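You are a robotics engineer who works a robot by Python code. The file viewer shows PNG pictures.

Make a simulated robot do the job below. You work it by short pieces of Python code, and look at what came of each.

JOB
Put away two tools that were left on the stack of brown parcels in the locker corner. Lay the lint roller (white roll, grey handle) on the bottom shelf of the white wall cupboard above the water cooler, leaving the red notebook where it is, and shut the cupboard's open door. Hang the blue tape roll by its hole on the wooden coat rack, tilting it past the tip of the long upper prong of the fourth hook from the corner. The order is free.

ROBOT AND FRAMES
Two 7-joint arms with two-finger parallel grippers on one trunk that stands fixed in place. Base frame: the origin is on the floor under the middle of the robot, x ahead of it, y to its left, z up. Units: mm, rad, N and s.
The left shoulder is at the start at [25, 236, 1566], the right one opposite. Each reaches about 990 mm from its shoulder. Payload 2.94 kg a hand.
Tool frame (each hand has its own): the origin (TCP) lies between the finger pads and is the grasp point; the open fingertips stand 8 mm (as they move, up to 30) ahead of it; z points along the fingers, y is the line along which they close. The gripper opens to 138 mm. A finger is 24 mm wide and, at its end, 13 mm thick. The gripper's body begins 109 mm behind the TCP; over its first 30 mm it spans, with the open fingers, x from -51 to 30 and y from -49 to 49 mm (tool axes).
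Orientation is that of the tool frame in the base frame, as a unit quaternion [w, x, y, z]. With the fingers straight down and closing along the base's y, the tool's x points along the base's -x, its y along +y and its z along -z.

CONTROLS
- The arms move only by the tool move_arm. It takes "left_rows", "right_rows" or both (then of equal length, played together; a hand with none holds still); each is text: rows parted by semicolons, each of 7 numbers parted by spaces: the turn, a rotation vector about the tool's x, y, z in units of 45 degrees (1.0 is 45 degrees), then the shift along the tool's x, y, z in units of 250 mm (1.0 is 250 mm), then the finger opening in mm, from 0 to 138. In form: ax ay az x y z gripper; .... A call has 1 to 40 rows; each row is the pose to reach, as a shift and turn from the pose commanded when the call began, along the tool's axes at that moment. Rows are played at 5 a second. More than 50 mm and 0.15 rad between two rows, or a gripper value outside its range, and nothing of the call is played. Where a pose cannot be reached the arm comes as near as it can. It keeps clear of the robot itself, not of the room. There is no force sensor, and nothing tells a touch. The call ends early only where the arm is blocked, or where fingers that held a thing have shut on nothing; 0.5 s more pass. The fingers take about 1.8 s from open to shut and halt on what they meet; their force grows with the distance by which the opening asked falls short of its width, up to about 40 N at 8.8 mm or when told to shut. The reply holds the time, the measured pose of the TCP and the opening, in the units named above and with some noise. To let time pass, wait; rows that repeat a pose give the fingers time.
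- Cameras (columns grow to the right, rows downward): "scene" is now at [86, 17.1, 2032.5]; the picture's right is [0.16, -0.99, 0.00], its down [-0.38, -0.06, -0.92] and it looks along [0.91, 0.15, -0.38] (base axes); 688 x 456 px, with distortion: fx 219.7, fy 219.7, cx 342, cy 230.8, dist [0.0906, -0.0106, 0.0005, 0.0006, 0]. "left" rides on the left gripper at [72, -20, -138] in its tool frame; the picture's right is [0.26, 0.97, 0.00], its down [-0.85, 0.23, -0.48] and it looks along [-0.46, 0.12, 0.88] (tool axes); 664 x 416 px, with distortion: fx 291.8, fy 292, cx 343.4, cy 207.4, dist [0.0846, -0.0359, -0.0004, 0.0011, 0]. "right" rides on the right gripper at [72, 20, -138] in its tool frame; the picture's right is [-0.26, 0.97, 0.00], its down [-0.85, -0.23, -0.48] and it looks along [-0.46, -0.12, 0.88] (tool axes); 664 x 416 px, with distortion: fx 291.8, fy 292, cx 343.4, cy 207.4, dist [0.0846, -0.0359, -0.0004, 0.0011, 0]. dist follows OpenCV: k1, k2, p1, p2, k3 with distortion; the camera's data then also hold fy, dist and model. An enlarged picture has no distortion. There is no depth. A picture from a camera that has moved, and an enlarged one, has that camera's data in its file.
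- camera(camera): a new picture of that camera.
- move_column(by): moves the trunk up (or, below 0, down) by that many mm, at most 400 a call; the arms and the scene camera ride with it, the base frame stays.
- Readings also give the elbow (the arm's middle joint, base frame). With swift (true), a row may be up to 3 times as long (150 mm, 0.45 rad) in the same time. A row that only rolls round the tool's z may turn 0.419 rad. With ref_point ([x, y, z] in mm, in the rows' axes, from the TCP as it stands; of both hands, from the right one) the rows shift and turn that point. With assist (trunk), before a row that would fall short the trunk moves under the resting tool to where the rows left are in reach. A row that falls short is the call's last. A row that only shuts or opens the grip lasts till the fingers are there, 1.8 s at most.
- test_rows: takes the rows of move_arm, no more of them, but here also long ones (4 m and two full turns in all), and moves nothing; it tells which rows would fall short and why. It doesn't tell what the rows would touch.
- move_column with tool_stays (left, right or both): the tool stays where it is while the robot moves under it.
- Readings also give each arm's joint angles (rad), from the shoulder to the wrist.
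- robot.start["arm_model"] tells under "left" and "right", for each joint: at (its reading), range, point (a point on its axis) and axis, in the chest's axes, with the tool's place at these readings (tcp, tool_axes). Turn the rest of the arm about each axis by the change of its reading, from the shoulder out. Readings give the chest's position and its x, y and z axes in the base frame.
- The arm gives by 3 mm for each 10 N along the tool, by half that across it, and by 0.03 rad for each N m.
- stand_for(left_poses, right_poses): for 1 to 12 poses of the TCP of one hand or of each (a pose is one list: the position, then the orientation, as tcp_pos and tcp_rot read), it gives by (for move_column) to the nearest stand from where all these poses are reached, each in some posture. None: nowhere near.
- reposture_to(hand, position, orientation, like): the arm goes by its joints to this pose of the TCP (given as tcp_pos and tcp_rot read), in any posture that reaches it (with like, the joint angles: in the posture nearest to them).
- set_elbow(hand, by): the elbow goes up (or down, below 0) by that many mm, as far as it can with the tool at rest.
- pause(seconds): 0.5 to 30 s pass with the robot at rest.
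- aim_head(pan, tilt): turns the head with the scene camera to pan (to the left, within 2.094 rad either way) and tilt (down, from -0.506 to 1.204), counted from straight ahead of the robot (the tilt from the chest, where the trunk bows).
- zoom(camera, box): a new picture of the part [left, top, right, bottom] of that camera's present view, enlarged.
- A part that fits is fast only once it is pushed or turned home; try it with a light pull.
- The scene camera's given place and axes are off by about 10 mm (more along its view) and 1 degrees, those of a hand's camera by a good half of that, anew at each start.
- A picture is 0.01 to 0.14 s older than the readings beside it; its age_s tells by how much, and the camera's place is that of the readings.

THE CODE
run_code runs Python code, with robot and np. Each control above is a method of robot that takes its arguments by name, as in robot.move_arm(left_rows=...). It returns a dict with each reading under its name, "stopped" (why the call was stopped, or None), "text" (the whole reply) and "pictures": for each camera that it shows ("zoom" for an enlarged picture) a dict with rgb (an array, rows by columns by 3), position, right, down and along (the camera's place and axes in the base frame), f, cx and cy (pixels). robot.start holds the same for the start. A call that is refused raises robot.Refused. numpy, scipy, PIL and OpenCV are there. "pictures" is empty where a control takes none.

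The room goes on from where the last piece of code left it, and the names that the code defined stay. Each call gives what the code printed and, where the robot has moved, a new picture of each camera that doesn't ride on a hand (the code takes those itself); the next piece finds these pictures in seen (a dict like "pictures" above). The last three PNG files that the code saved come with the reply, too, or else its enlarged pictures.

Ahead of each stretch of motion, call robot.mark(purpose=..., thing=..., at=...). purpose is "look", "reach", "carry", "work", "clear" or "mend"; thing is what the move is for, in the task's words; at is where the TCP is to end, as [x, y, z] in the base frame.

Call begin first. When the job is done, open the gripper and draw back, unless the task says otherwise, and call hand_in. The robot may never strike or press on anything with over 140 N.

Request:
begin()

```text
The code runs in /workdir/runs/start0.
time: 0.0
left_tcp_pos: [341.0, 378.9, 1838.2]
left_tcp_rot: [0.0, 0.0, 1.0, 0.0]
left_width: 138.0
left_joint angles: [2.916, 0.311, 2.016, 1.281, 0.356, 2.011, 2.108]
left_elbow: [120.4, 157.0, 1921.7]
right_tcp_pos: [354.1, 22.4, 1839.8]
right_tcp_rot: [0.001, 0.0, 1.0, 0.001]
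right_width: 137.8
right_joint angles: [2.829, 0.597, -1.805, 1.021, 2.824, -2.011, 1.093]
right_elbow: [144.4, -208.6, 1918.8]
trunk travel left (down, up): [-695.0, 39.0]
chest position: [0.1, -1.0, 1524.4]
chest axes: [[1.0, -0.0002, -0.0006], [0.0002, 1.0, -0.0001], [0.0006, 0.0001, 1.0]]
head pan, tilt: [0.159, 0.391]
at 0 s; pictures: scene
```

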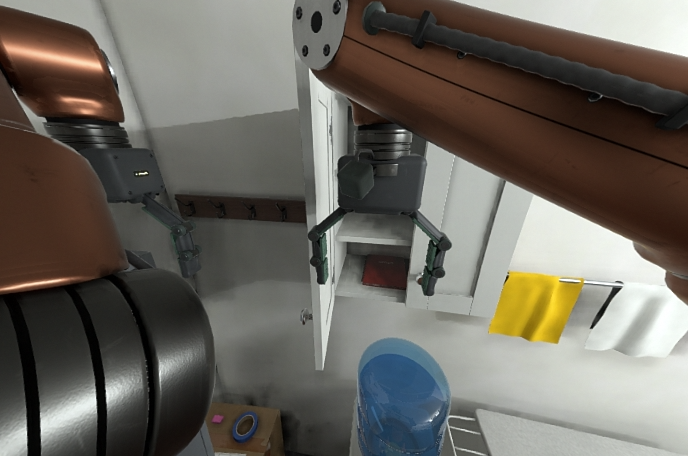

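```python
import json
s=robot.start
for k,v in s.items():
    if k not in('pictures',): print(k, v)
from PIL import Image
def save(p,name,scale=1):
    im=Image.fromarray(p['rgb'])
    if scale!=1: im=im.resize((int(im.width*scale),int(im.height*scale)),Image.LANCZOS)
    im.save(name)
for c in ('left','right'):
    r=robot.camera(camera=c)
    p=r['pictures'][c]
    print({k:v for k,v in p.items() if k!='rgb'})
    save(p,c+'.png',1.5)
print({k:v for k,v in s['pictures']['scene'].items() if k!='rgb'})
save(s['pictures']['scene'],'scene.png',2)
```

```text
stopped None
text time: 0.0
left_tcp_pos: [341.0, 378.9, 1838.2]
left_tcp_rot: [0.0, 0.0, 1.0, 0.0]
left_width: 138.0
left_joint angles: [2.916, 0.311, 2.016, 1.281, 0.356, 2.011, 2.108]
left_elbow: [120.4, 157.0, 1921.7]
right_tcp_pos: [354.1, 22.4, 1839.8]
right_tcp_rot: [0.001, 0.0, 1.0, 0.001]
right_width: 137.8
right_joint angles: [2.829, 0.597, -1.805, 1.021, 2.824, -2.011, 1.093]
right_elbow: [144.4, -208.6, 1918.8]
trunk travel left (down, up): [-695.0, 39.0]
chest position: [0.1, -1.0, 1524.4]
chest axes: [[1.0, -0.0002, -0.0006], [0.0002, 1.0, -0.0001], [0.0006, 0.0001, 1.0]]
head pan, tilt: [0.159, 0.391]
time 0.0
left_tcp_pos [341.0, 378.9, 1838.2]
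left_tcp_rot [0.0, 0.0, 1.0, 0.0]
left_width 138.0
left_joint angles [2.916, 0.311, 2.016, 1.281, 0.356, 2.011, 2.108]
left_elbow [120.4, 157.0, 1921.7]
right_tcp_pos [354.1, 22.4, 1839.8]
right_tcp_rot [0.001, 0.0, 1.0, 0.001]
right_width 137.8
right_joint angles [2.829, 0.597, -1.805, 1.021, 2.824, -2.011, 1.093]
right_elbow [144.4, -208.6, 1918.8]
trunk travel left (down, up) [-695.0, 39.0]
chest position [0.1, -1.0, 1524.4]
chest axes [[1.0, -0.0002, -0.0006], [0.0002, 1.0, -0.0001], [0.0006, 0.0001, 1.0]]
head pan, tilt [0.159, 0.391]
arm_model {'left': {'at': [2.91714, 0.31119, 2.01568, 1.28142, 0.35552, 2.00992, 2.10853], 'range': [[-1.15192, 2.96706], [-0.40143, 2.56563], [-2.56563, 2.56563], [0.03491, 2.51327], [-2.86234, 2.86234], [-2.00713, 2.00713], [-3.00197, 3.00197]], 'point': [[19.7, 174.7, 0.2], [24.6, 235.9, 41.4], [49.6, 204.7, 146.4], [121.1, 160.3, 396.6], [175.3, 229.7, 470.6], [340.4, 378.8, 570.7], [340.5, 378.8, 515.7]], 'axis': [[0.0001, -0.9553, -0.2957], [-0.975, -0.0658, 0.2124], [-0.2223, 0.2776, -0.9346], [-0.8811, 0.3531, 0.3145], [-0.4634, -0.7771, -0.4259], [-0.8587, 0.5124, -0.0006], [-0.0009, -0.0004, 1.0]], 'slides': [False, False, False, False, False, False, False], 'tcp': [340.7, 378.9, 313.7], 'tool_axes': [[-1.0, 0.0003, -0.0009], [0.0003, 1.0, 0.0004], [0.0009, 0.0004, -1.0]]}, 'right': {'at': [2.82883, 0.59638, -1.80537, 1.02084, 2.82342, -2.0101, 1.09205], 'range': [[-1.15192, 2.96706], [-0.40143, 2.56563], [-2.56563, 2.56563], [0.03491, 2.51327], [-2.86234, 2.86234], [-2.00713, 2.00713], [-3.00197, 3.00197]], 'point': [[19.7, -175.2, 0.1], [26.5, -236.5, 40.8], [59.5, -237.7, 148.2], [146.4, -210.3, 396.0], [195.3, -137.6, 470.4], [351.3, 20.8, 570.9], [351.4, 20.8, 515.9]], 'axis': [[-0.0001, -0.9554, 0.2954], [0.9515, -0.0909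, -0.2938], [0.2941, -0.0103, 0.9557], [-0.9046, 0.3198, 0.2818], [0.4168, 0.8023, 0.4273], [0.8872, -0.4615, 0.0011], [0.002, 0.0015, -1.0]], 'slides': [False, False, False, False, False, False, False], 'tcp': [351.9, 21.1, 313.9], 'tool_axes': [[-1.0, 0.0008, -0.002], [0.0008, 1.0, 0.0015], [0.002, 0.0015, -1.0]]}}
{'position': array([ 268.8,  359.5, 1975. ]), 'right': array([-0.2613,  0.9653,  0.0014]), 'down': array([0.8491, 0.2291, 0.4759]), 'along': array([ 0.4591,  0.1255, -0.8794]), 'f': 291.8, 'cx': 343.4, 'cy': 207.4, 'fy': 292.0, 'dist': array([ 0.0846, -0.0359, -0.0004,  0.0011,  0.    ]), 'model': 'radial', 'age_s': 0.024}
{'position': array([ 280.8,   41.3, 1977.1]), 'right': array([0.2627, 0.9649, 0.0024]), 'down': array([ 0.8478, -0.232 ,  0.477 ]), 'along': array([ 0.4608, -0.1231, -0.8789]), 'f': 291.8, 'cx': 343.4, 'cy': 207.4, 'fy': 292.0, 'dist': array([ 0.0846, -0.0359, -0.0004,  0.0011,  0.    ]), 'model': 'radial', 'age_s': 0.025}
{'position': array([  86. ,   17.1, 2032.5]), 'right': array([ 1.571e-01, -9.876e-01,  1.000e-04]), 'down': array([-0.3772, -0.0601, -0.9242]), 'along': array([ 0.9127,  0.1452, -0.3819]), 'f': 219.7, 'cx': 342.0, 'cy': 230.8, 'fy': 219.7, 'dist': array([ 0.0906, -0.0106,  0.0005,  0.0006,  0.    ]), 'model': 'radial', 'age_s': 0.049}
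at 0 s; pictures: left.png, right.png, scene.png
```

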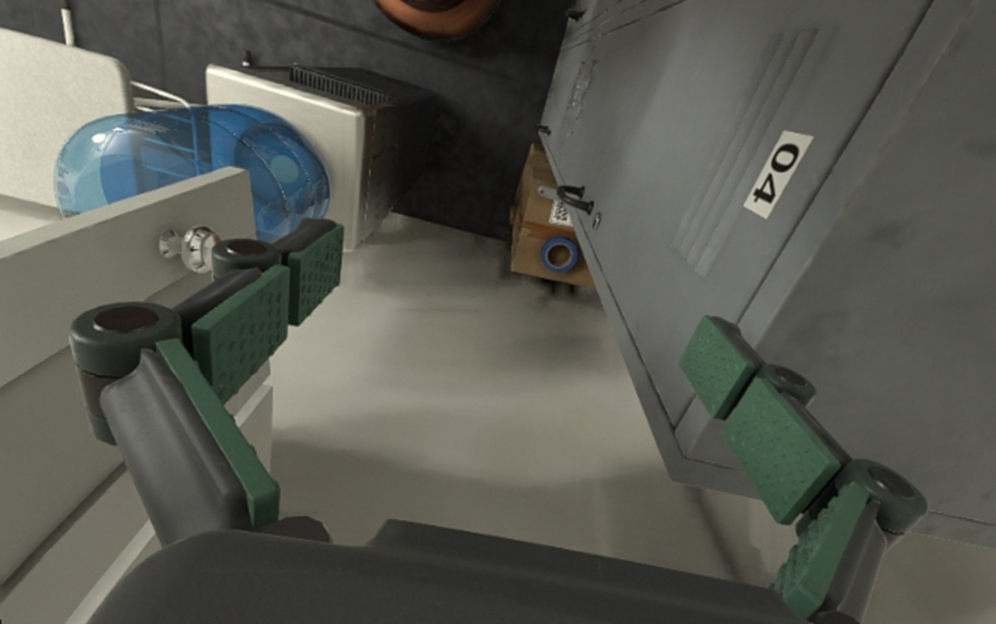

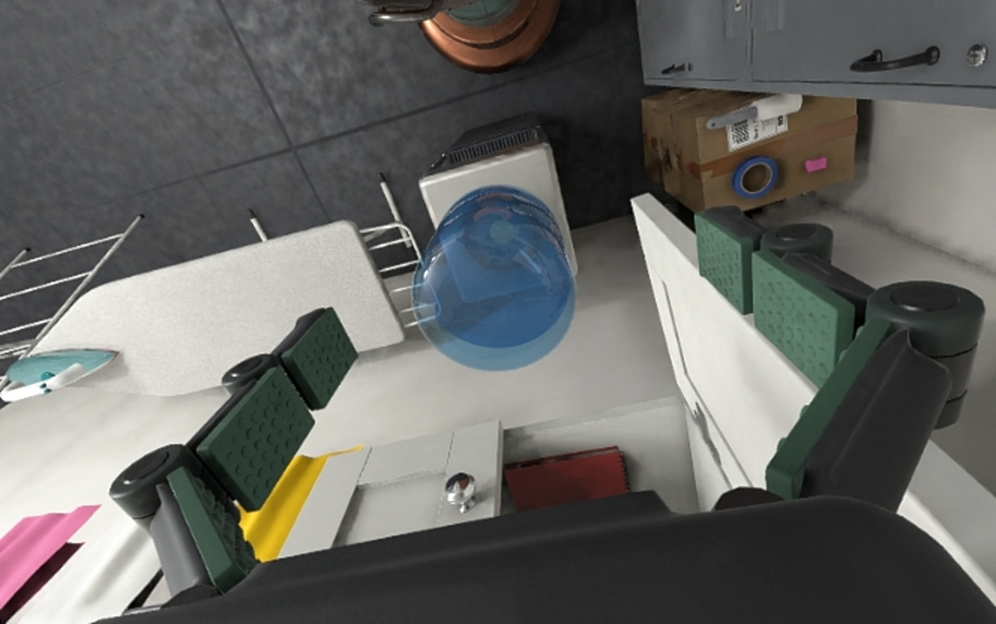

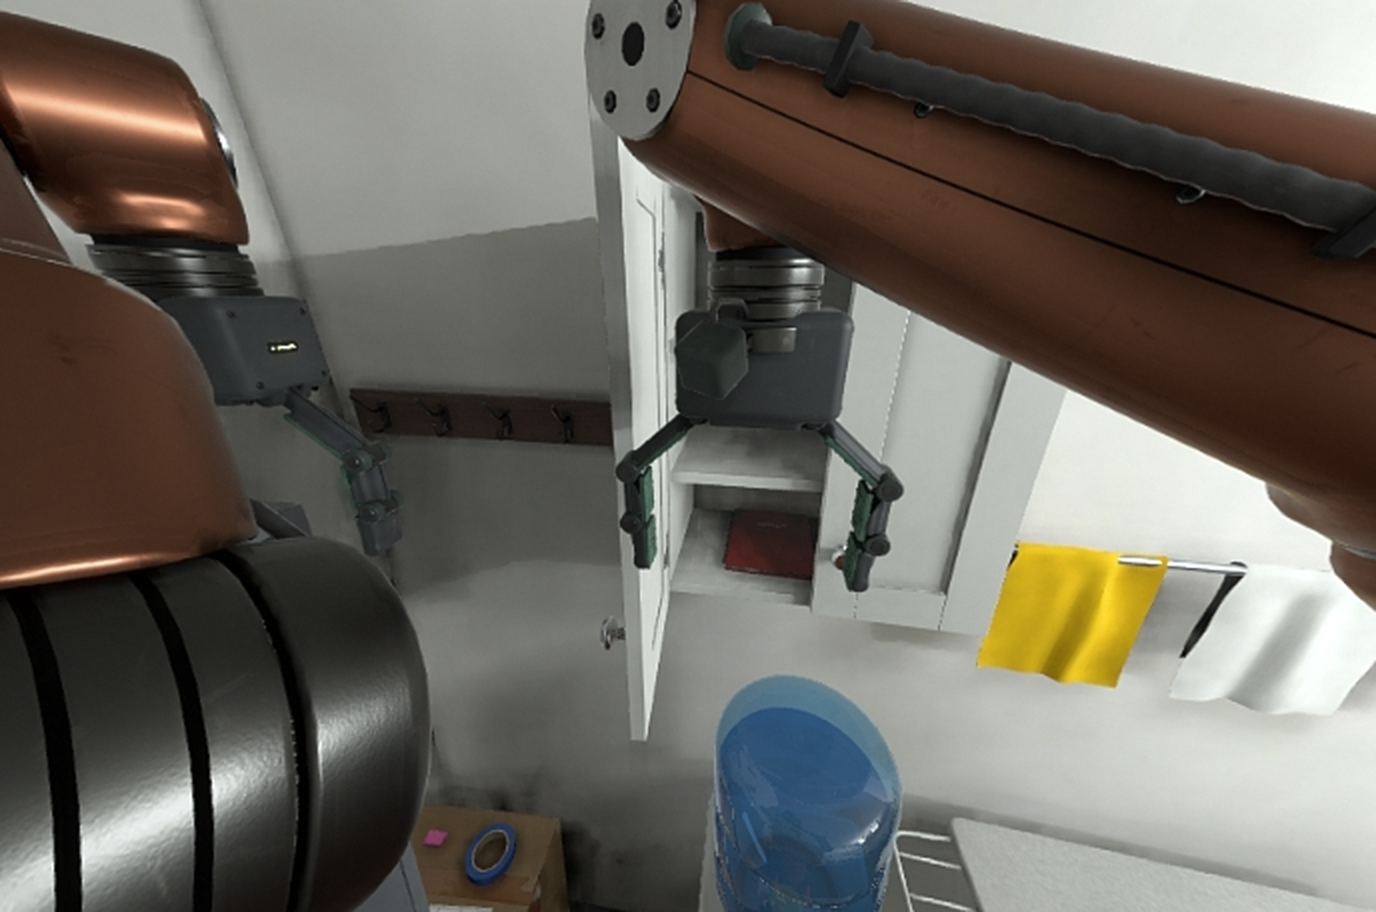

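```python
import cv2
from scipy.spatial.transform import Rotation as Rot
np.set_printoptions(precision=3,suppress=True,linewidth=150)
def ray(p,u,v):
    K=np.array([[p['f'],0,p['cx']],[0,p.get('fy',p['f']),p['cy']],[0,0,1.]])
    if p.get('dist') is not None and np.any(p['dist']):
        x,y=cv2.undistortPointsIter(np.array([[[u,v]]],float),K,np.array(p['dist'],float),None,None,(3,100,1e-9))[0,0]
    else: x,y=(u-K[0,2])/K[0,0],(v-K[1,2])/K[1,1]
    d=x*np.array(p['right'])+y*np.array(p['down'])+np.array(p['along'])
    return np.array(p['position'],float),d/np.linalg.norm(d)
def proj(p,P):
    P=np.atleast_2d(np.array(P,float))-p['position']
    c=np.stack([P@p['right'],P@p['down'],P@p['along']],1)
    K=np.array([[p['f'],0,p['cx']],[0,p.get('fy',p['f']),p['cy']],[0,0,1.]])
    d=np.array(p['dist'],float) if p.get('dist') is not None else np.zeros(5)
    return cv2.projectPoints(c,np.zeros(3),np.zeros(3),K,d)[0][:,0]
def tri(*rs):
    A=np.zeros((3,3));b=np.zeros(3)
    for o,d in rs:
        M=np.eye(3)-np.outer(d,d);A+=M;b+=M@o
    P=np.linalg.solve(A,b)
    return P,[round(float(np.linalg.norm(np.cross(P-o,d))),1) for o,d in rs]
def hit(r,ax,val):
    o,d=r;return o+d*(val-o[ax])/d[ax]
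def zoom(c,box,name=None):
    p=robot.zoom(camera=c,box=box)['pictures']['zoom']
    if name: save(p,name)
    return p
def cam(c,name=None,s=1.5):
    p=robot.camera(camera=c)['pictures'][c]
    if name: save(p,name,s)
    return p
L0=cam('left');R0=cam('right');S0=cam('scene')
zr0=zoom('right',[420,45,590,150],'a.png')
zl0=zoom('left',[320,90,420,200],'b.png')
zs0=zoom('scene',[165,175,325,245],'c.png')
for z in (zr0,zl0,zs0): print(z['rgb'].shape,{k:v for k,v in z.items() if k!='rgb'})
```

```text
(415, 664, 3) {'position': array([ 280.8,   41.3, 1977.1]), 'right': array([0.263, 0.965, 0.002]), 'down': array([ 0.848, -0.232,  0.477]), 'along': array([ 0.461, -0.123, -0.879]), 'f': 1174.5, 'cx': -293.3, 'cy': 635.9, 'age_s': 0.025}
(415, 664, 3) {'position': array([ 268.8,  359.5, 1975. ]), 'right': array([-0.261,  0.965,  0.001]), 'down': array([0.849, 0.229, 0.476]), 'along': array([ 0.459,  0.126, -0.879]), 'f': 1116.6, 'cx': 231.1, 'cy': 443.1, 'age_s': 0.024}
(452, 688, 3) {'position': array([  86. ,   17.1, 2032.5]), 'right': array([ 0.157, -0.988,  0.   ]), 'down': array([-0.377, -0.06 , -0.924]), 'along': array([ 0.913,  0.145, -0.382]), 'f': 995.5, 'cx': 764.6, 'cy': 319.5, 'age_s': 0.049}
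at 0 s; pictures: a.png, b.png, c.png
```

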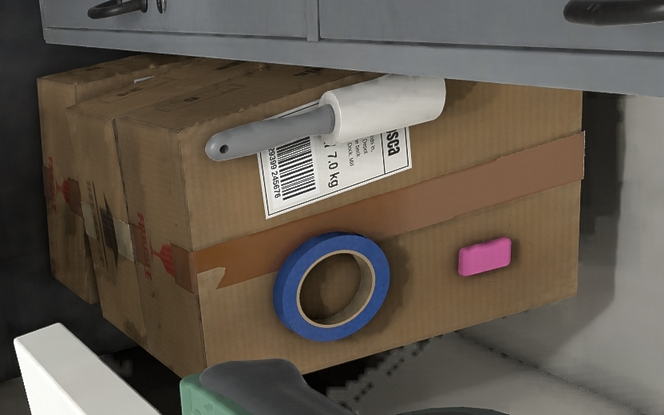

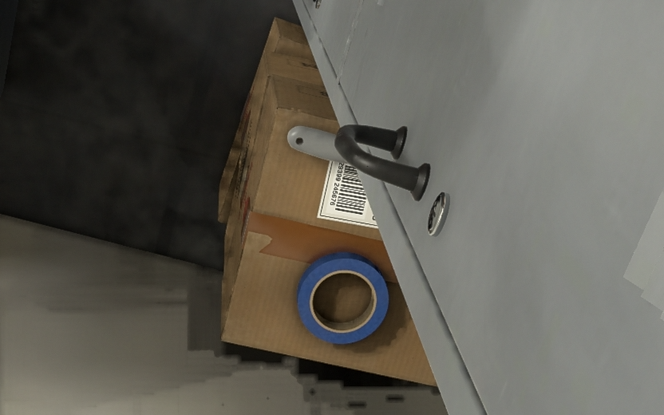

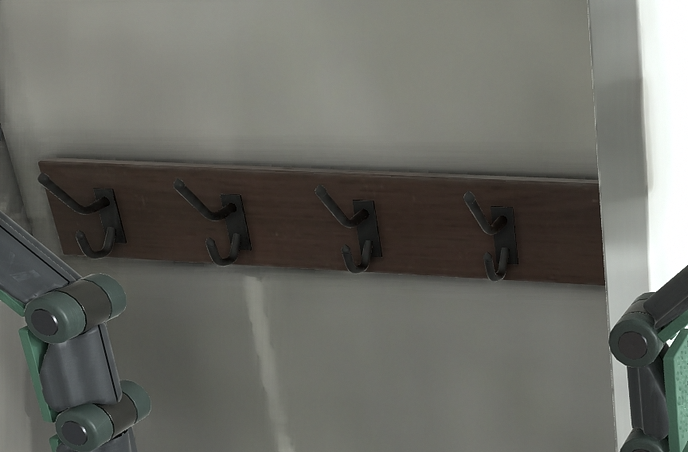

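```python
print('tape',tri(ray(zr0,334,288),ray(zl0,343,301)))
print('tape3',tri(ray(zr0,334,288),ray(zl0,343,301),ray(S0,245,427)))
print('hole',tri(ray(zr0,223,149),ray(zl0,300,141)))
print('label corner',tri(ray(zr0,266,218),ray(zl0,317,217)))
print('box corner near',tri(ray(zr0,181,129),ray(zl0,273,108)))
zs1=zoom('scene',[190,390,300,456],'a.png')
zs2=zoom('scene',[280,200,480,380],'b.png')
zr1=zoom('right',[260,110,560,380],'c.png')
```

```text
tape (array([719.303, 624.667, 686.032]), [4.7, 4.7])
tape3 (array([732.395, 633.431, 643.69 ]), [11.2, 3.2, 9.6])
hole (array([545.474, 516.693, 688.84 ]), [4.5, 4.5])
label corner (array([632.25 , 565.738, 664.513]), [4.6, 4.6])
box corner near (array([516.36 , 476.471, 690.132]), [3.1, 3.1])
at 0 s; pictures: a.png, b.png, c.png
```

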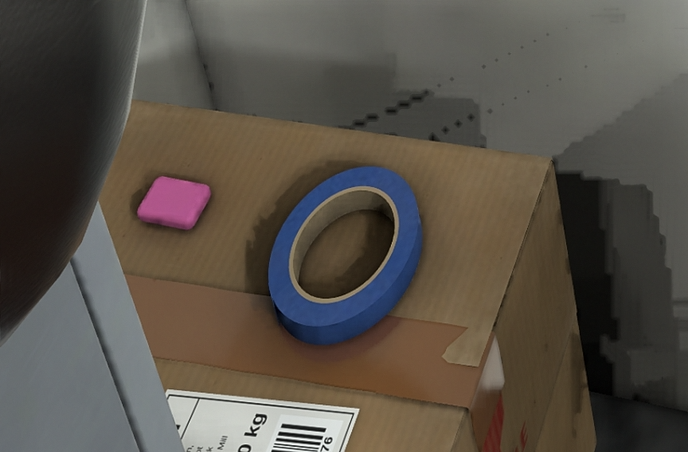

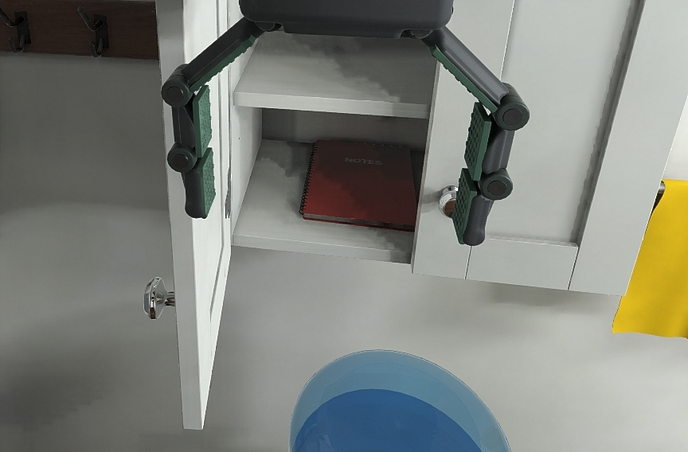

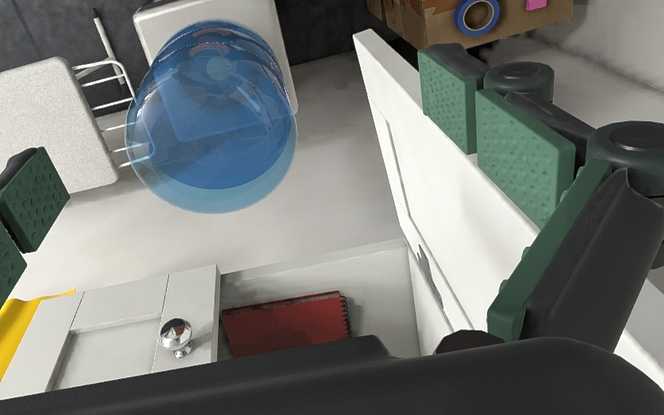

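```python
print('door out',tri(ray(zs2,184,429),ray(zr1,371,29)),tri(ray(zr1,371,29),ray(L0,164.5,113)))
print('door in',tri(ray(zs2,203,429),ray(zr1,353,36)))
print('rdoor bl',tri(ray(zs2,412,272),ray(zr1,217,265)))
print('rknob',tri(ray(zs2,449,201),ray(zr1,176,334)))
print('notebook',tri(ray(zs2,303,216),ray(zr1,340,292)))
print('shelf fl',tri(ray(zs2,233,236),ray(zr1,404,245)))
print('lknob',tri(ray(zs2,154,299),ray(L0,134,165)))
zl1=zoom('left',[330,0,664,416],'a.png')
zr2=zoom('right',[400,0,664,165],'b.png')
zl2=zoom('left',[0,0,330,330],'c.png')
```

```text
door out (array([ 406.196,  128.764, 1575.919]), [4.0, 4.0]) (array([ 415.983,  140.378, 1542.581]), [0.8, 0.8])
door in (array([ 408.026,  112.708, 1576.657]), [3.9, 3.9])
rdoor bl (array([ 646.853,  -82.096, 1560.652]), [6.1, 6.1])
rknob (array([ 602.357, -102.444, 1692.121]), [4.8, 4.8])
notebook (array([ 682.991,   51.388, 1601.971]), [5.9, 5.9])
shelf fl (array([ 633.413,  128.824, 1601.002]), [3.7, 3.7])
lknob (array([ 449.082,  163.083, 1661.653]), [7.3, 7.3])
at 0 s; pictures: a.png, b.png, c.png
```

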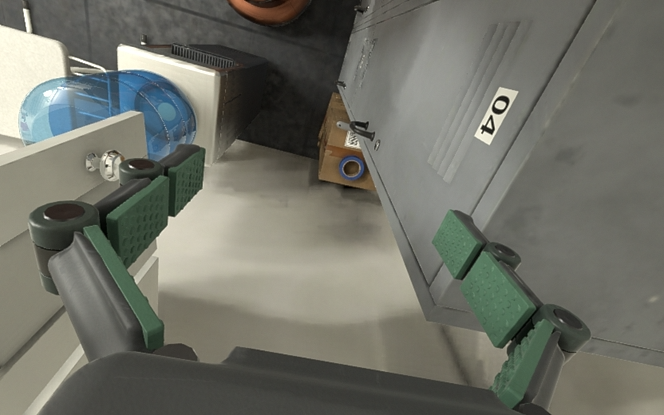

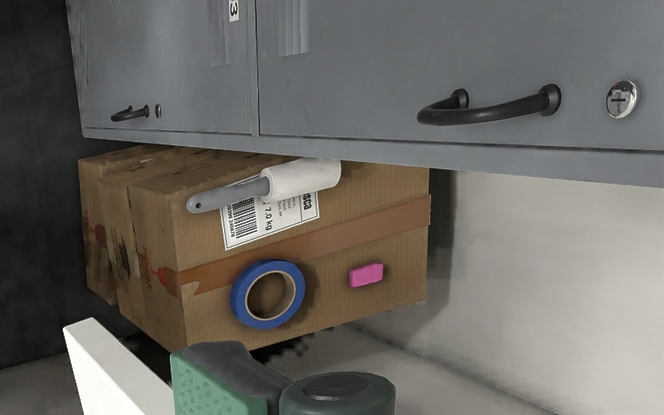

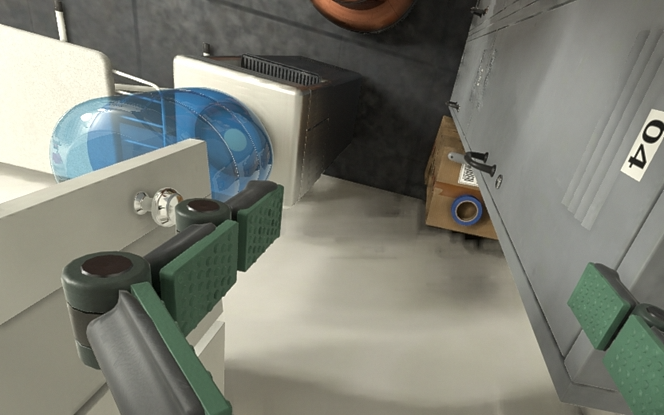

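```python
robot.mark(purpose="look",thing="room beside the robot and the lockers",at=[341,379,1838])
r=robot.aim_head(pan=-0.9,tilt=0.9); print(r['text']); S1=cam('scene','a.png',1.5)
r=robot.aim_head(pan=0.6,tilt=1.0); print(r['text']); S2=cam('scene','b.png',1.5)
```

```text
time: 1.7
left_tcp_pos: [340.9, 379.0, 1838.2]
left_tcp_rot: [0.0, 0.0, 1.0, 0.0]
left_width: 138.0
left_joint angles: [2.916, 0.311, 2.016, 1.281, 0.356, 2.011, 2.108]
left_elbow: [120.4, 157.0, 1921.7]
right_tcp_pos: [354.1, 22.5, 1839.7]
right_tcp_rot: [0.001, -0.001, 1.0, 0.001]
right_width: 137.8
right_joint angles: [2.829, 0.597, -1.805, 1.021, 2.824, -2.011, 1.093]
right_elbow: [144.4, -208.6, 1918.8]
trunk travel left (down, up): [-695.0, 39.0]
chest position: [0.1, -1.0, 1524.4]
chest axes: [[1.0, 0.0, -0.0006], [0.0, 1.0, -0.0001], [0.0006, 0.0001, 1.0]]
head pan, tilt: [-0.901, 0.901]
time: 3.7
left_tcp_pos: [340.9, 379.0, 1838.2]
left_tcp_rot: [0.0, 0.0, 1.0, 0.0]
left_width: 138.0
left_joint angles: [2.916, 0.311, 2.016, 1.281, 0.356, 2.011, 2.108]
left_elbow: [120.4, 157.0, 1921.7]
right_tcp_pos: [354.1, 22.4, 1839.8]
right_tcp_rot: [0.001, -0.001, 1.0, 0.001]
right_width: 137.8
right_joint angles: [2.829, 0.597, -1.805, 1.021, 2.824, -2.011, 1.093]
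right_elbow: [144.4, -208.6, 1918.8]
trunk travel left (down, up): [-695.0, 39.0]
chest position: [0.1, -1.0, 1524.4]
chest axes: [[1.0, 0.0, -0.0006], [0.0, 1.0, -0.0001], [0.0006, 0.0001, 1.0]]
head pan, tilt: [0.6, 1.0]
at 4 s; pictures: scene, a.png, b.png
```

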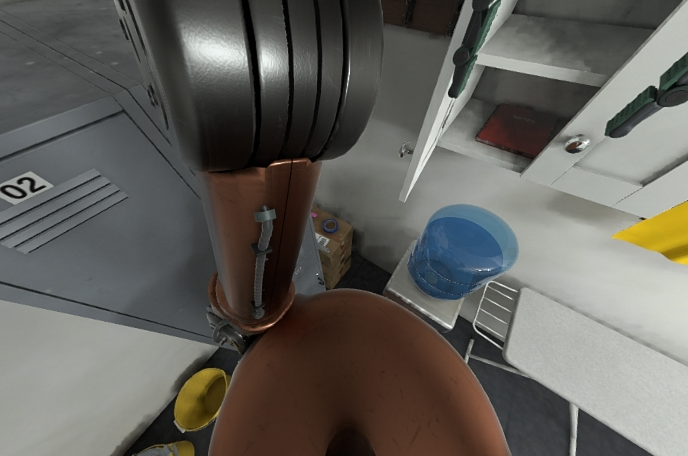

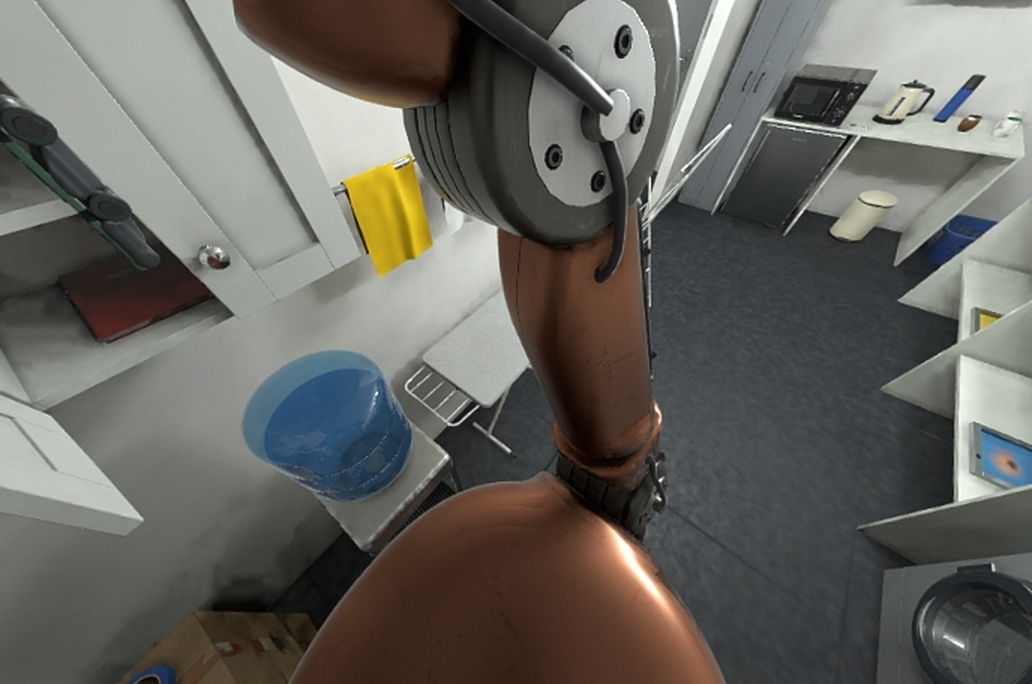

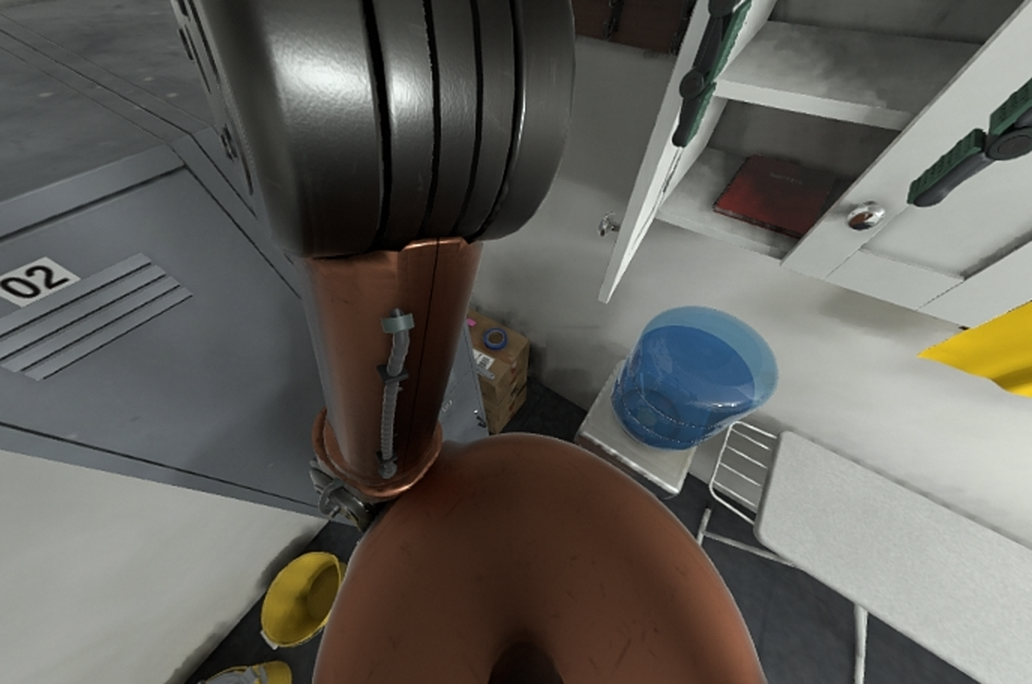

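```python
zs3=zoom('scene',[385,80,615,230],'a.png')
zs4=zoom('scene',[290,195,400,300],'b.png')
zr3=zoom('right',[280,240,480,360],'c.png')
for p in (S0,S1,S2): print(p['position'],p['along'])
```

```text
[  86.    17.1 2032.5] [ 0.913  0.145 -0.382]
[  33.4  -66.3 1982.8] [ 0.386 -0.487 -0.783]
[  44.9   44.2 1974.5] [ 0.445  0.304 -0.842]
at 4 s; pictures: a.png, b.png, c.png
```

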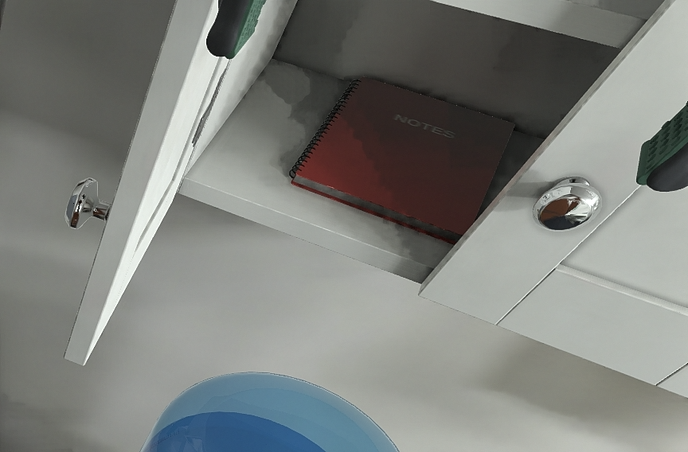

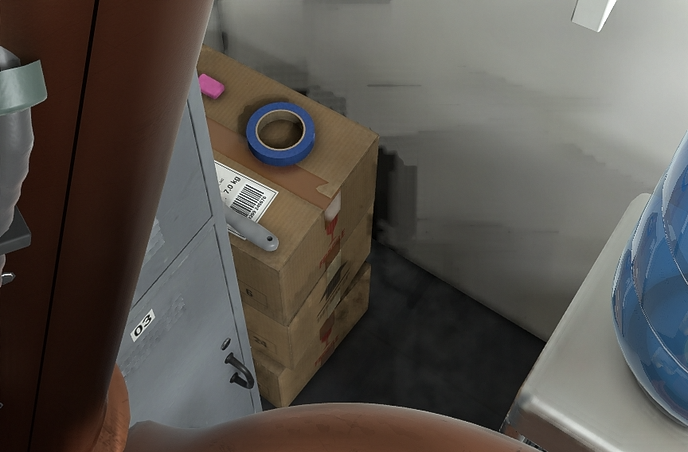

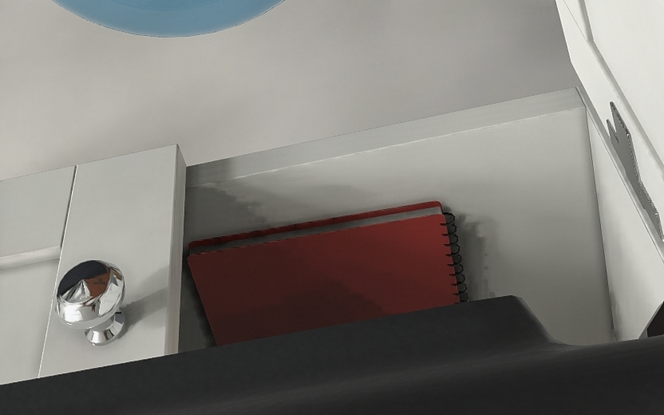

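```python
zl3=zoom('left',[90,30,290,200],'a.png')
zr4=zoom('right',[260,60,460,200],'b.png')
zs5=zoom('scene',[370,190,540,340],'c.png')
```

```text
at 4 s; pictures: a.png, b.png, c.png
```

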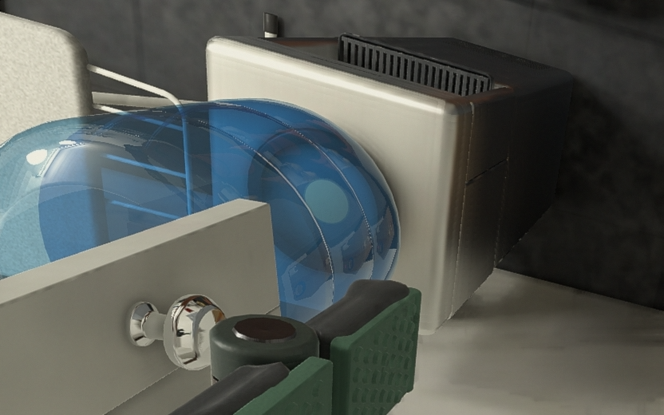

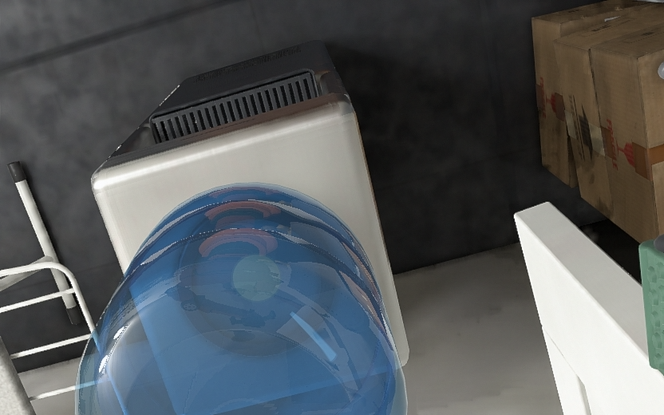

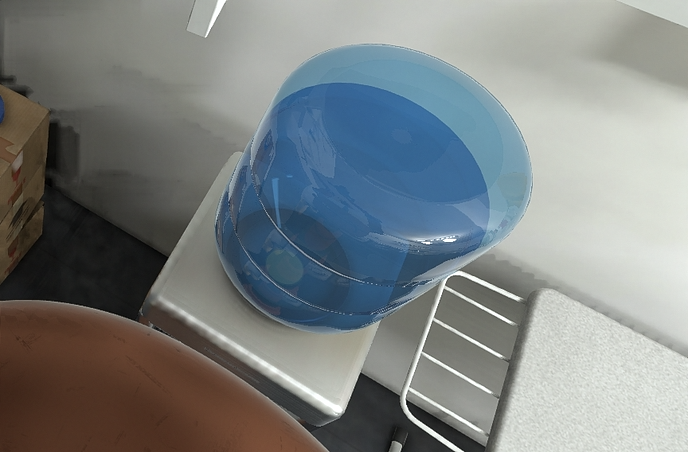

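```python
from scipy.optimize import least_squares
OBS=[]
def ob(p,c,**pts):
    for k,uv in pts.items(): OBS.append((p,c,k,uv))
ob(zr0,'right',tape=(334,288),hole=(223,149),label=(266,218),boxn=(181,129),pink=(486,257),doorO=(56,323),doorI=(13,339))
ob(zl0,'left',tape=(343,301),hole=(300,141),label=(317,217),boxn=(273,108),boxf=(221,341))
ob(zs1,'scene',tape=(344.5,244),label=(359,409),boxf=(553,158),pink=(174,199))
ob(zs4,'scene',tape=(280.5,129.5),label=(278,192),boxf=(378,136),hole=(269,239),boxn=(279,272),doorO=(571,20),doorI=(598,32))
ob(zs2,'scene',doorO=(184,429),doorI=(203,429),rdoor=(412.5,273),rknob=(449,201),rdoor2=(466,279))
ob(zs3,'scene',doorO=(64,357),doorI=(83,365),rdoor=(419,295),rknob=(567,203),rdoor2=(497,324),shelfFL=(187,179),nbFL=(291,183))
ob(zr3,'right',rdoor=(177,144),rdoor2=(75,166),rknob=(90,294),shelfFL=(585,107),nbFL=(440,202))
ob(zl3,'left',doorO=(270,204),doorI=(239,198),cap=(326,202),foot=(270,14))
ob(zr4,'right',doorO=(548,202),doorI=(514,214),cap=(257,277),foot=(14,163))
ob(zs5,'scene',doorO=(187,30),doorI=(205,37),cap=(284,267),foot=(402,428))
ob(S1,'scene',doorO=(128/1.5,533/1.5),doorI=(143/1.5,519/1.5),rdoor=(241/1.5,318/1.5),rknob=(214/1.5,257/1.5),foot=(510/1.5,453/1.5))
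CAL={c:np.zeros(6) for c in('scene','left','right')}
def corr(p,c,e=None):
    e=CAL[c] if e is None else e
    M=np.stack([p['right'],p['down'],p['along']],1)
    U,_,Vt=np.linalg.svd(M);M=U@Vt
    M2=M@Rot.from_rotvec(e[:3]).as_matrix()
    q=dict(p);q['position']=np.array(p['position'])+M@e[3:];q['right'],q['down'],q['along']=M2.T
    return q
PTS={};EXTRA=[]
def bundle(verbose=True):
    names=sorted({o[2] for o in OBS})
    names=[n for n in names if sum(o[2]==n for o in OBS)>=2]
    x0=[CAL[c] for c in CAL]
    for n in names:
        x0.append(PTS.get(n,tri(*[ray(corr(p,c),*uv) for p,c,k,uv in OBS if k==n])[0]))
    x0=np.concatenate(x0)
    pics={id(o[0]):(o[0],o[1]) for o in OBS}
    def res(x,det=False):
        E={c:x[6*i:6*i+6] for i,c in enumerate(CAL)}
        P={n:x[18+3*i:21+3*i] for i,n in enumerate(names)}
        out=[];d=[]
        for pid,(p,c) in pics.items():
            os_=[o for o in OBS if id(o[0])==pid and o[2] in P]
            if not os_: continue
            q=corr(p,c,E[c]);X=np.array([P[o[2]] for o in os_])
            e=proj(q,X)-np.array([o[3] for o in os_])
            dist=np.linalg.norm(X-q['position'],axis=1)[:,None]
            sig=np.sqrt(1.2**2+(p['f']*0.0008)**2+(p['f']*0.4/dist)**2)
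            out.append((e/sig).ravel());d+=[(c,o[2],ee) for o,ee in zip(os_,e/sig)]
        for c in CAL:
            k=1 if c=='scene' else .55
            out.append(E[c]/(k*np.array([.014,.014,.014,8,8,12])))
        for f in EXTRA: out.append(np.atleast_1d(f(P,E)))
        return d if det else np.concatenate(out)
    s=least_squares(res,x0,loss='soft_l1',f_scale=2,x_scale=np.r_[np.tile([.01]*3+[10]*3,3),[10]*(3*len(names))])
    C=np.linalg.inv(s.jac.T@s.jac);sd=np.sqrt(np.diag(C))
    for i,c in enumerate(CAL):
        CAL[c]=s.x[6*i:6*i+6]
        if verbose: print(c,np.degrees(CAL[c][:3]),CAL[c][3:],'sd',np.degrees(sd[6*i:6*i+3]),sd[6*i+3:6*i+6])
    for i,n in enumerate(names):
        PTS[n]=s.x[18+3*i:21+3*i]
        if verbose: print(n,PTS[n].round(1),sd[18+3*i:21+3*i].round(1))
    print('big',[(c,n,e.round(1)) for c,n,e in res(s.x,True) if np.abs(e).max()>2.2])
EXTRA.append(lambda P,E:np.array([P['boxn'][2]-P['label'][2],P['boxf'][2]-P['label'][2],P['doorO'][2]-P['rdoor'][2],P['doorI'][2]-P['rdoor'][2],P['rdoor2'][2]-P['rdoor'][2]])/1.5)
bundle()
```

```text
scene [ 0.342 -0.212 -0.02 ] [-5.819  9.89  -6.243] sd [0.15  0.134 0.081] [2.128 1.447 1.725]
left [ 0.217 -0.46  -0.425] [  2.155   0.595 -16.564] sd [0.262 0.261 0.229] [3.778 3.03  6.279]
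right [ 0.499 -0.499 -0.225] [ 0.63   2.607 -4.235] sd [0.22  0.143 0.158] [2.114 2.768 3.095]
boxf [803.2 481.5 675.1] [16.7 10.  28.5]
boxn [508.  469.4 675.9] [10.6  9.7 28.4]
cap [574.8 -78.2 996.9] [10.6  3.  20.2]
doorI [ 410.5  118.7 1555.9] [5.3 1.9 6.4]
doorO [ 409.5  135.  1554.9] [5.3 2.  6.4]
foot [ 460.7 -539.7  282.8] [14.4 27.8 79.8]
hole [532.6 503.1 703. ] [10.9 10.1 27.4]
label [619.  552.4 675.5] [12.8 11.4 28.4]
nbFL [ 711.4   54.8 1569.4] [11.   1.8  7.8]
pink [719.3 772.  684.1] [17.2 19.4 34.2]
rdoor [ 643.9  -81.6 1555.1] [8.5 1.9 6.5]
rdoor2 [ 644.8 -142.6 1554.7] [8.7 2.5 6.6]
rknob [ 615.2 -108.1 1676.4] [8.7 2.5 5.5]
shelfFL [ 663.2  139.7 1569.2] [10.1  2.7  8. ]
tape [706.4 611.3 695.5] [15.1 13.1 29.3]
big [('left', 'boxn', array([ 2.6, -0.1])), ('scene', 'rknob', array([3. , 1.4])), ('left', 'foot', array([-8.2,  0.8])), ('scene', 'foot', array([-32.3,  91.3]))]
at 4 s; pictures: none, as the robot has not moved
```

```python
OBS[:]=[o for o in OBS if o[2]!='foot' and not(o[2]=='boxn' and o[1]=='left')]
ST=r
def TR(st,h='left'):
    q=st[h+'_tcp_rot'];return np.array(st[h+'_tcp_pos'],float),Rot.from_quat([q[1],q[2],q[3],q[0]]).as_matrix()
from PIL import ImageDraw
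def draw(p,pts,name,s=1.5,lines=(),col='red'):
    im=Image.fromarray(p['rgb']);im=im.resize((int(im.width*s),int(im.height*s)),Image.LANCZOS);d=ImageDraw.Draw(im)
    if len(pts):
        for u,v in (proj(p,pts)+.5)*s-.5: d.ellipse([u-2,v-2,u+2,v+2],outline=col)
    for l in lines: d.line([tuple(a) for a in (proj(p,l)+.5)*s-.5],fill='yellow',width=1)
    im.save(name)
t,R=TR(ST)
tips=[t+R@np.array([a,b,8]) for a in(-12,12) for b in(-69,69)]
zf1=zoom('left',[165,135,255,225]);zf2=zoom('left',[435,200,525,290])
draw(zf1,tips,'a.png');draw(zf2,tips,'b.png')
print(proj(zf1,tips),proj(zf2,tips))
```

```text
[[ 344.935  258.404]
 [1426.392  508.753]
 [ 358.119   66.546]
 [1509.943  353.525]] [[-890.244  -40.794]
 [ 194.075  210.217]
 [-877.025 -233.16 ]
 [ 277.847   54.578]]
at 4 s; pictures: a.png, b.png
```

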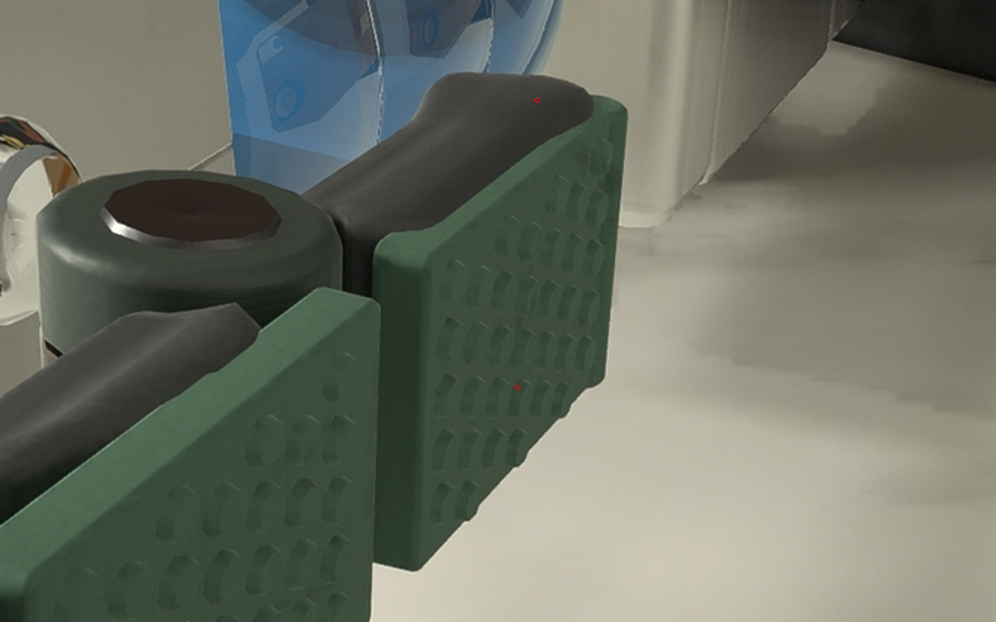

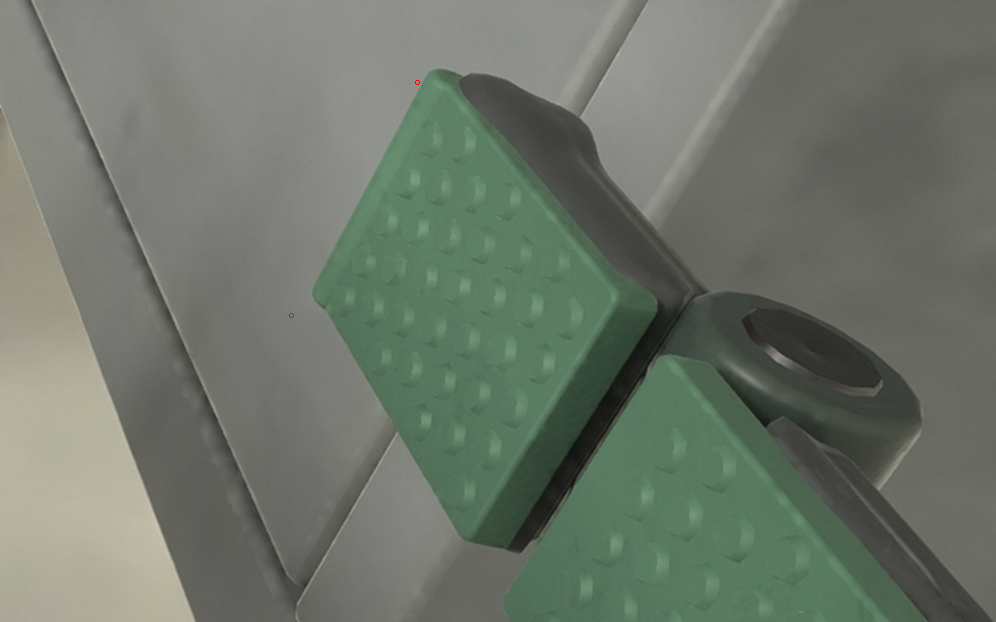

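```python
def known(p,c,X,uv,sig):
    X=np.array(X);uv=np.array(uv,float)
    EXTRA.append(lambda P,E:((proj(corr(p,c,E[c]),X)-uv)/sig).ravel())
tp=lambda a,b,c:t+R@np.array([a,b,c])
known(zf1,'left',[tp(11.7,-69.4,8),tp(-11.7,-69.4,8)],np.array([(629,100),(605,385)])/1.5,5)
known(zf2,'left',[tp(11.7,69.4,8),tp(-11.7,69.4,8)],np.array([(431,66),(310,297)])/1.5,5)
bundle()
def cr(p,c,u,v): return ray(corr(p,c),u,v)
zb=PTS['label'][2]
print('handle end',hit(cr(zr0,'right',206,153),2,zb+18),'roll start',hit(cr(zr0,'right',330,119),2,zb+25),'roll end',hit(cr(zr0,'right',437,97),2,zb+25))
print('roll dia',hit(cr(zr0,'right',380,77),2,zb+25),hit(cr(zr0,'right',388,131),2,zb+25))
print('tape',[hit(cr(zl0,'left',*uv),2,zb+24).round() for uv in((297,301),(389,301),(310,301),(376,301))])
print('locker floor corner',hit(cr(zr0,'right',45,42),2,0))
for y in(440,460,480,500): print(y,hit(cr(zr0,'right',45,42),1,y),hit(cr(zr2,'right',663,190),1,y),hit(cr(L0,'left',448,321),1,y),hit(cr(zl0,'left',447,413),1,y),hit(cr(zl0,'left',292,2),1,y),hit(cr(zs4,'scene',262,408),1,y),hit(cr(zs4,'scene',198,80),1,y))
zs=PTS['shelfFL'][2]
print('shelf back left',hit(cr(zs3,'scene',271,59),2,zs),'nb far left',hit(cr(zs3,'scene',359,78),2,zs+12),'nb far right',hit(cr(zs3,'scene',516,123),2,zs+12),'nb near left',hit(cr(zs3,'scene',296,174),2,zs+12))
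print('2nd shelf',hit(cr(zs2,'scene',235,105),0,PTS['shelfFL'][0]+5),hit(cr(zs2,'scene',235,93),0,PTS['shelfFL'][0]+5))
```

```text
scene [ 0.346 -0.129 -0.112] [-8.23  10.421 -5.625] sd [0.152 0.12  0.069] [1.681 1.396 1.252]
left [ 0.051 -0.024  0.116] [-4.061  1.197 -7.564] sd [0.252 0.232 0.159] [0.881 0.855 0.781]
right [ 0.4   -0.67  -0.025] [ 4.013  2.419 -3.069] sd [0.205 0.13  0.148] [1.41  1.711 2.237]
boxf [824.8 493.6 635.1] [13.5  8.4 24. ]
boxn [520.5 484.5 635.3] [ 8.5  8.2 24. ]
cap [584.6 -80.  972.2] [ 7.3  2.6 13.9]
doorI [ 413.8  121.2 1551. ] [2.2 1.2 2.7]
doorO [ 412.7  137.5 1550.2] [2.2 1.2 2.7]
hole [544.8 515.  669.7] [ 8.3  8.  22.3]
label [635.4 567.  635.3] [10.2  9.4 24. ]
nbFL [ 716.9   55.9 1565.4] [7.1 1.5 5.5]
pink [738.9 793.  643.6] [15.  17.6 31.5]
rdoor [ 649.   -81.5 1550.7] [3.8 1.6 2.8]
rdoor2 [ 649.3 -143.  1550.8] [4.1 1.8 3.2]
rknob [ 617.3 -107.3 1675. ] [4.8 2.  3.3]
shelfFL [ 669.5  141.8 1564.3] [6.3 2.  5.5]
tape [723.6 625.8 660.1] [12.2 11.  25. ]
big [('scene', 'rknob', array([3. , 1.3]))]
handle end [547.762 503.059 653.303] roll start [547.239 625.573 660.303] roll end [555.051 730.837 660.303]
roll dia [520.508 675.243 660.303] [574.878 682.734 660.303]
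tape [array([739., 570., 659.]), array([709., 682., 659.]), array([734., 586., 659.]), array([713., 666., 659.])]
locker floor corner [456.324 507.744   0.   ]
440 [430.876 440.    289.998] [ 428.459  440.    1541.556] [ 374.303  440.    1874.318] [ 374.746  440.    1733.683] [372.571 440.    947.606] [394.192 440.    370.816] [ 393.029  440.    1291.672]
460 [438.389 460.    204.382] [ 435.85   460.    1519.308] [ 399.428  460.    1848.958] [ 399.974  460.    1675.27 ] [397.288 460.    704.44 ] [412.575 460.    289.8  ] [ 411.354  460.    1257.202]
480 [445.902 480.    118.766] [ 443.24  480.   1497.06] [ 424.552  480.    1823.599] [ 425.203  480.    1616.857] [422.006 480.    461.275] [430.958 480.    208.784] [ 429.678  480.    1222.732]
500 [453.415 500.     33.15 ] [ 450.631  500.    1474.812] [ 449.676  500.    1798.239] [ 450.431  500.    1558.444] [446.723 500.    218.109] [449.342 500.    127.768] [ 448.002  500.    1188.262]
shelf back left [ 930.608  142.951 1564.309] nb far left [ 918.959   50.668 1576.309] nb far right [ 921.795 -100.139 1576.309] nb near left [ 714.716   55.745 1576.309]
2nd shelf [ 674.462  138.799 1745.114] [ 674.462  138.657 1760.473]
at 4 s; pictures: none, as the robot has not moved
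```

```python
print('cooler FL',tri(cr(zr4,'right',350,100),cr(zl3,'left',455,103),cr(zs5,'scene',143,312)))
print('cooler FR',tri(cr(zr4,'right',92,177),cr(zl3,'left',208,40),cr(zs5,'scene',340,418)))
for z in (1350,1400,1450): print(z,[hit(cr(zs5,'scene',*uv),2,z).round() for uv in((380,44),(533,165),(290,78))],hit(cr(zr1,'right',215,213),2,z).round())
AM=robot.start['arm_model']
def rotm(a,th):
    K=np.array([[0,-a[2],a[1]],[a[2],0,-a[0]],[-a[1],a[0],0]]);return np.eye(3)+np.sin(th)*K+(1-np.cos(th))*K@K
MD={h:dict(at=np.array(AM[h]['at']),pt=np.array(AM[h]['point']),ax=np.array(AM[h]['axis'])/np.linalg.norm(AM[h]['axis'],axis=1)[:,None],rng=np.array(AM[h]['range']),tcp=np.array(AM[h]['tcp']),R=np.array(AM[h]['tool_axes']).T) for h in AM}
def chest(st): return np.array(st['chest position'],float),np.array(st['chest axes'],float).T
def fk(h,q,ch):
    m=MD[h];Rr=ch[1].copy();tt=ch[0].copy();P=[];A=[]
    for i in range(7):
        P.append(Rr@m['pt'][i]+tt);A.append(Rr@m['ax'][i])
        Ri=rotm(m['ax'][i],q[i]-m['at'][i]);tt=tt+Rr@(m['pt'][i]-Ri@m['pt'][i]);Rr=Rr@Ri
    return Rr@m['tcp']+tt,Rr@m['R'],np.array(P),np.array(A)
def quat(R):
    q=Rot.from_matrix(R).as_quat();return [float(q[3]),float(q[0]),float(q[1]),float(q[2])]
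def frame(z,xh):
    z=np.array(z,float);z/=np.linalg.norm(z);x=np.array(xh,float);x-=z*(x@z);x/=np.linalg.norm(x);return np.stack([x,np.cross(z,x),z],1)
def dirv(yaw,pitch):
    y,p=np.radians([yaw,pitch]);return np.array([np.cos(y)*np.cos(p),np.sin(y)*np.cos(p),-np.sin(p)])
UP=np.array([0,0,1.])
print(fk('left',np.zeros(7),chest(ST))[:3]);print(fk('right',np.zeros(7),chest(ST))[:2])
def pose(p,R): return [float(a) for a in p]+quat(R)
print(robot.stand_for(left_poses=[pose([548,545,665],frame(dirv(90,35),UP))]))
for pt in (45,60,75,89): print(pt,robot.stand_for(left_poses=[pose([724,626,660],frame(dirv(45,pt),UP))])['text'])
print(robot.test_rows(left_rows="0 0 0 0 0 0.4 138; 0 0.5 0 0 0 1 138"))
```

```text
cooler FL (array([422.463,  67.623, 927.419]), [8.1, 6.5, 8.4])
cooler FR (array([ 426.855, -231.165,  957.65 ]), [1.7, 1.0, 1.3])
1350 [array([ 704.,  -19., 1350.]), array([ 632., -206., 1350.]), array([ 595.,   50., 1350.])] [ 712. -111. 1350.]
1400 [array([ 650.,  -14., 1400.]), array([ 584., -186., 1400.]), array([ 550.,   50., 1400.])] [ 678.  -98. 1400.]
1450 [array([ 596.,   -9., 1450.]), array([ 535., -166., 1450.]), array([ 505.,   49., 1450.])] [ 644.  -86. 1450.]
(array([ 19.471, 313.155, 547.628]), array([[-1., -0., -0.],
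       [-0.,  1.,  0.],
       [ 0.,  0., -1.]]), array([[  19.8  ,  173.7  , 1524.571],
       [  19.741,  247.638, 1524.609],
       [  19.683,  247.631, 1412.254],
       [  51.334,  247.645, 1150.182],
       [  19.586,  247.628, 1039.629],
       [  19.529,  313.076,  804.628],
       [  19.507,  313.132,  749.628]]))
(array([  19.459, -315.569,  547.464]), array([[-1.,  0., -0.],
       [ 0.,  1.,  0.],
       [ 0.,  0., -1.]]))
{'stopped': None, 'text': 'by: -500.0', 'by': -500.0, 'pictures': {}}
45 by: -500.0
60 by: -600.0
75 by: -600.0
89 by: -600.0
{'stopped': None, 'text': 'every row is in reach', 'every row is in reach': '', 'pictures': {}}
at 4 s; pictures: scene
```

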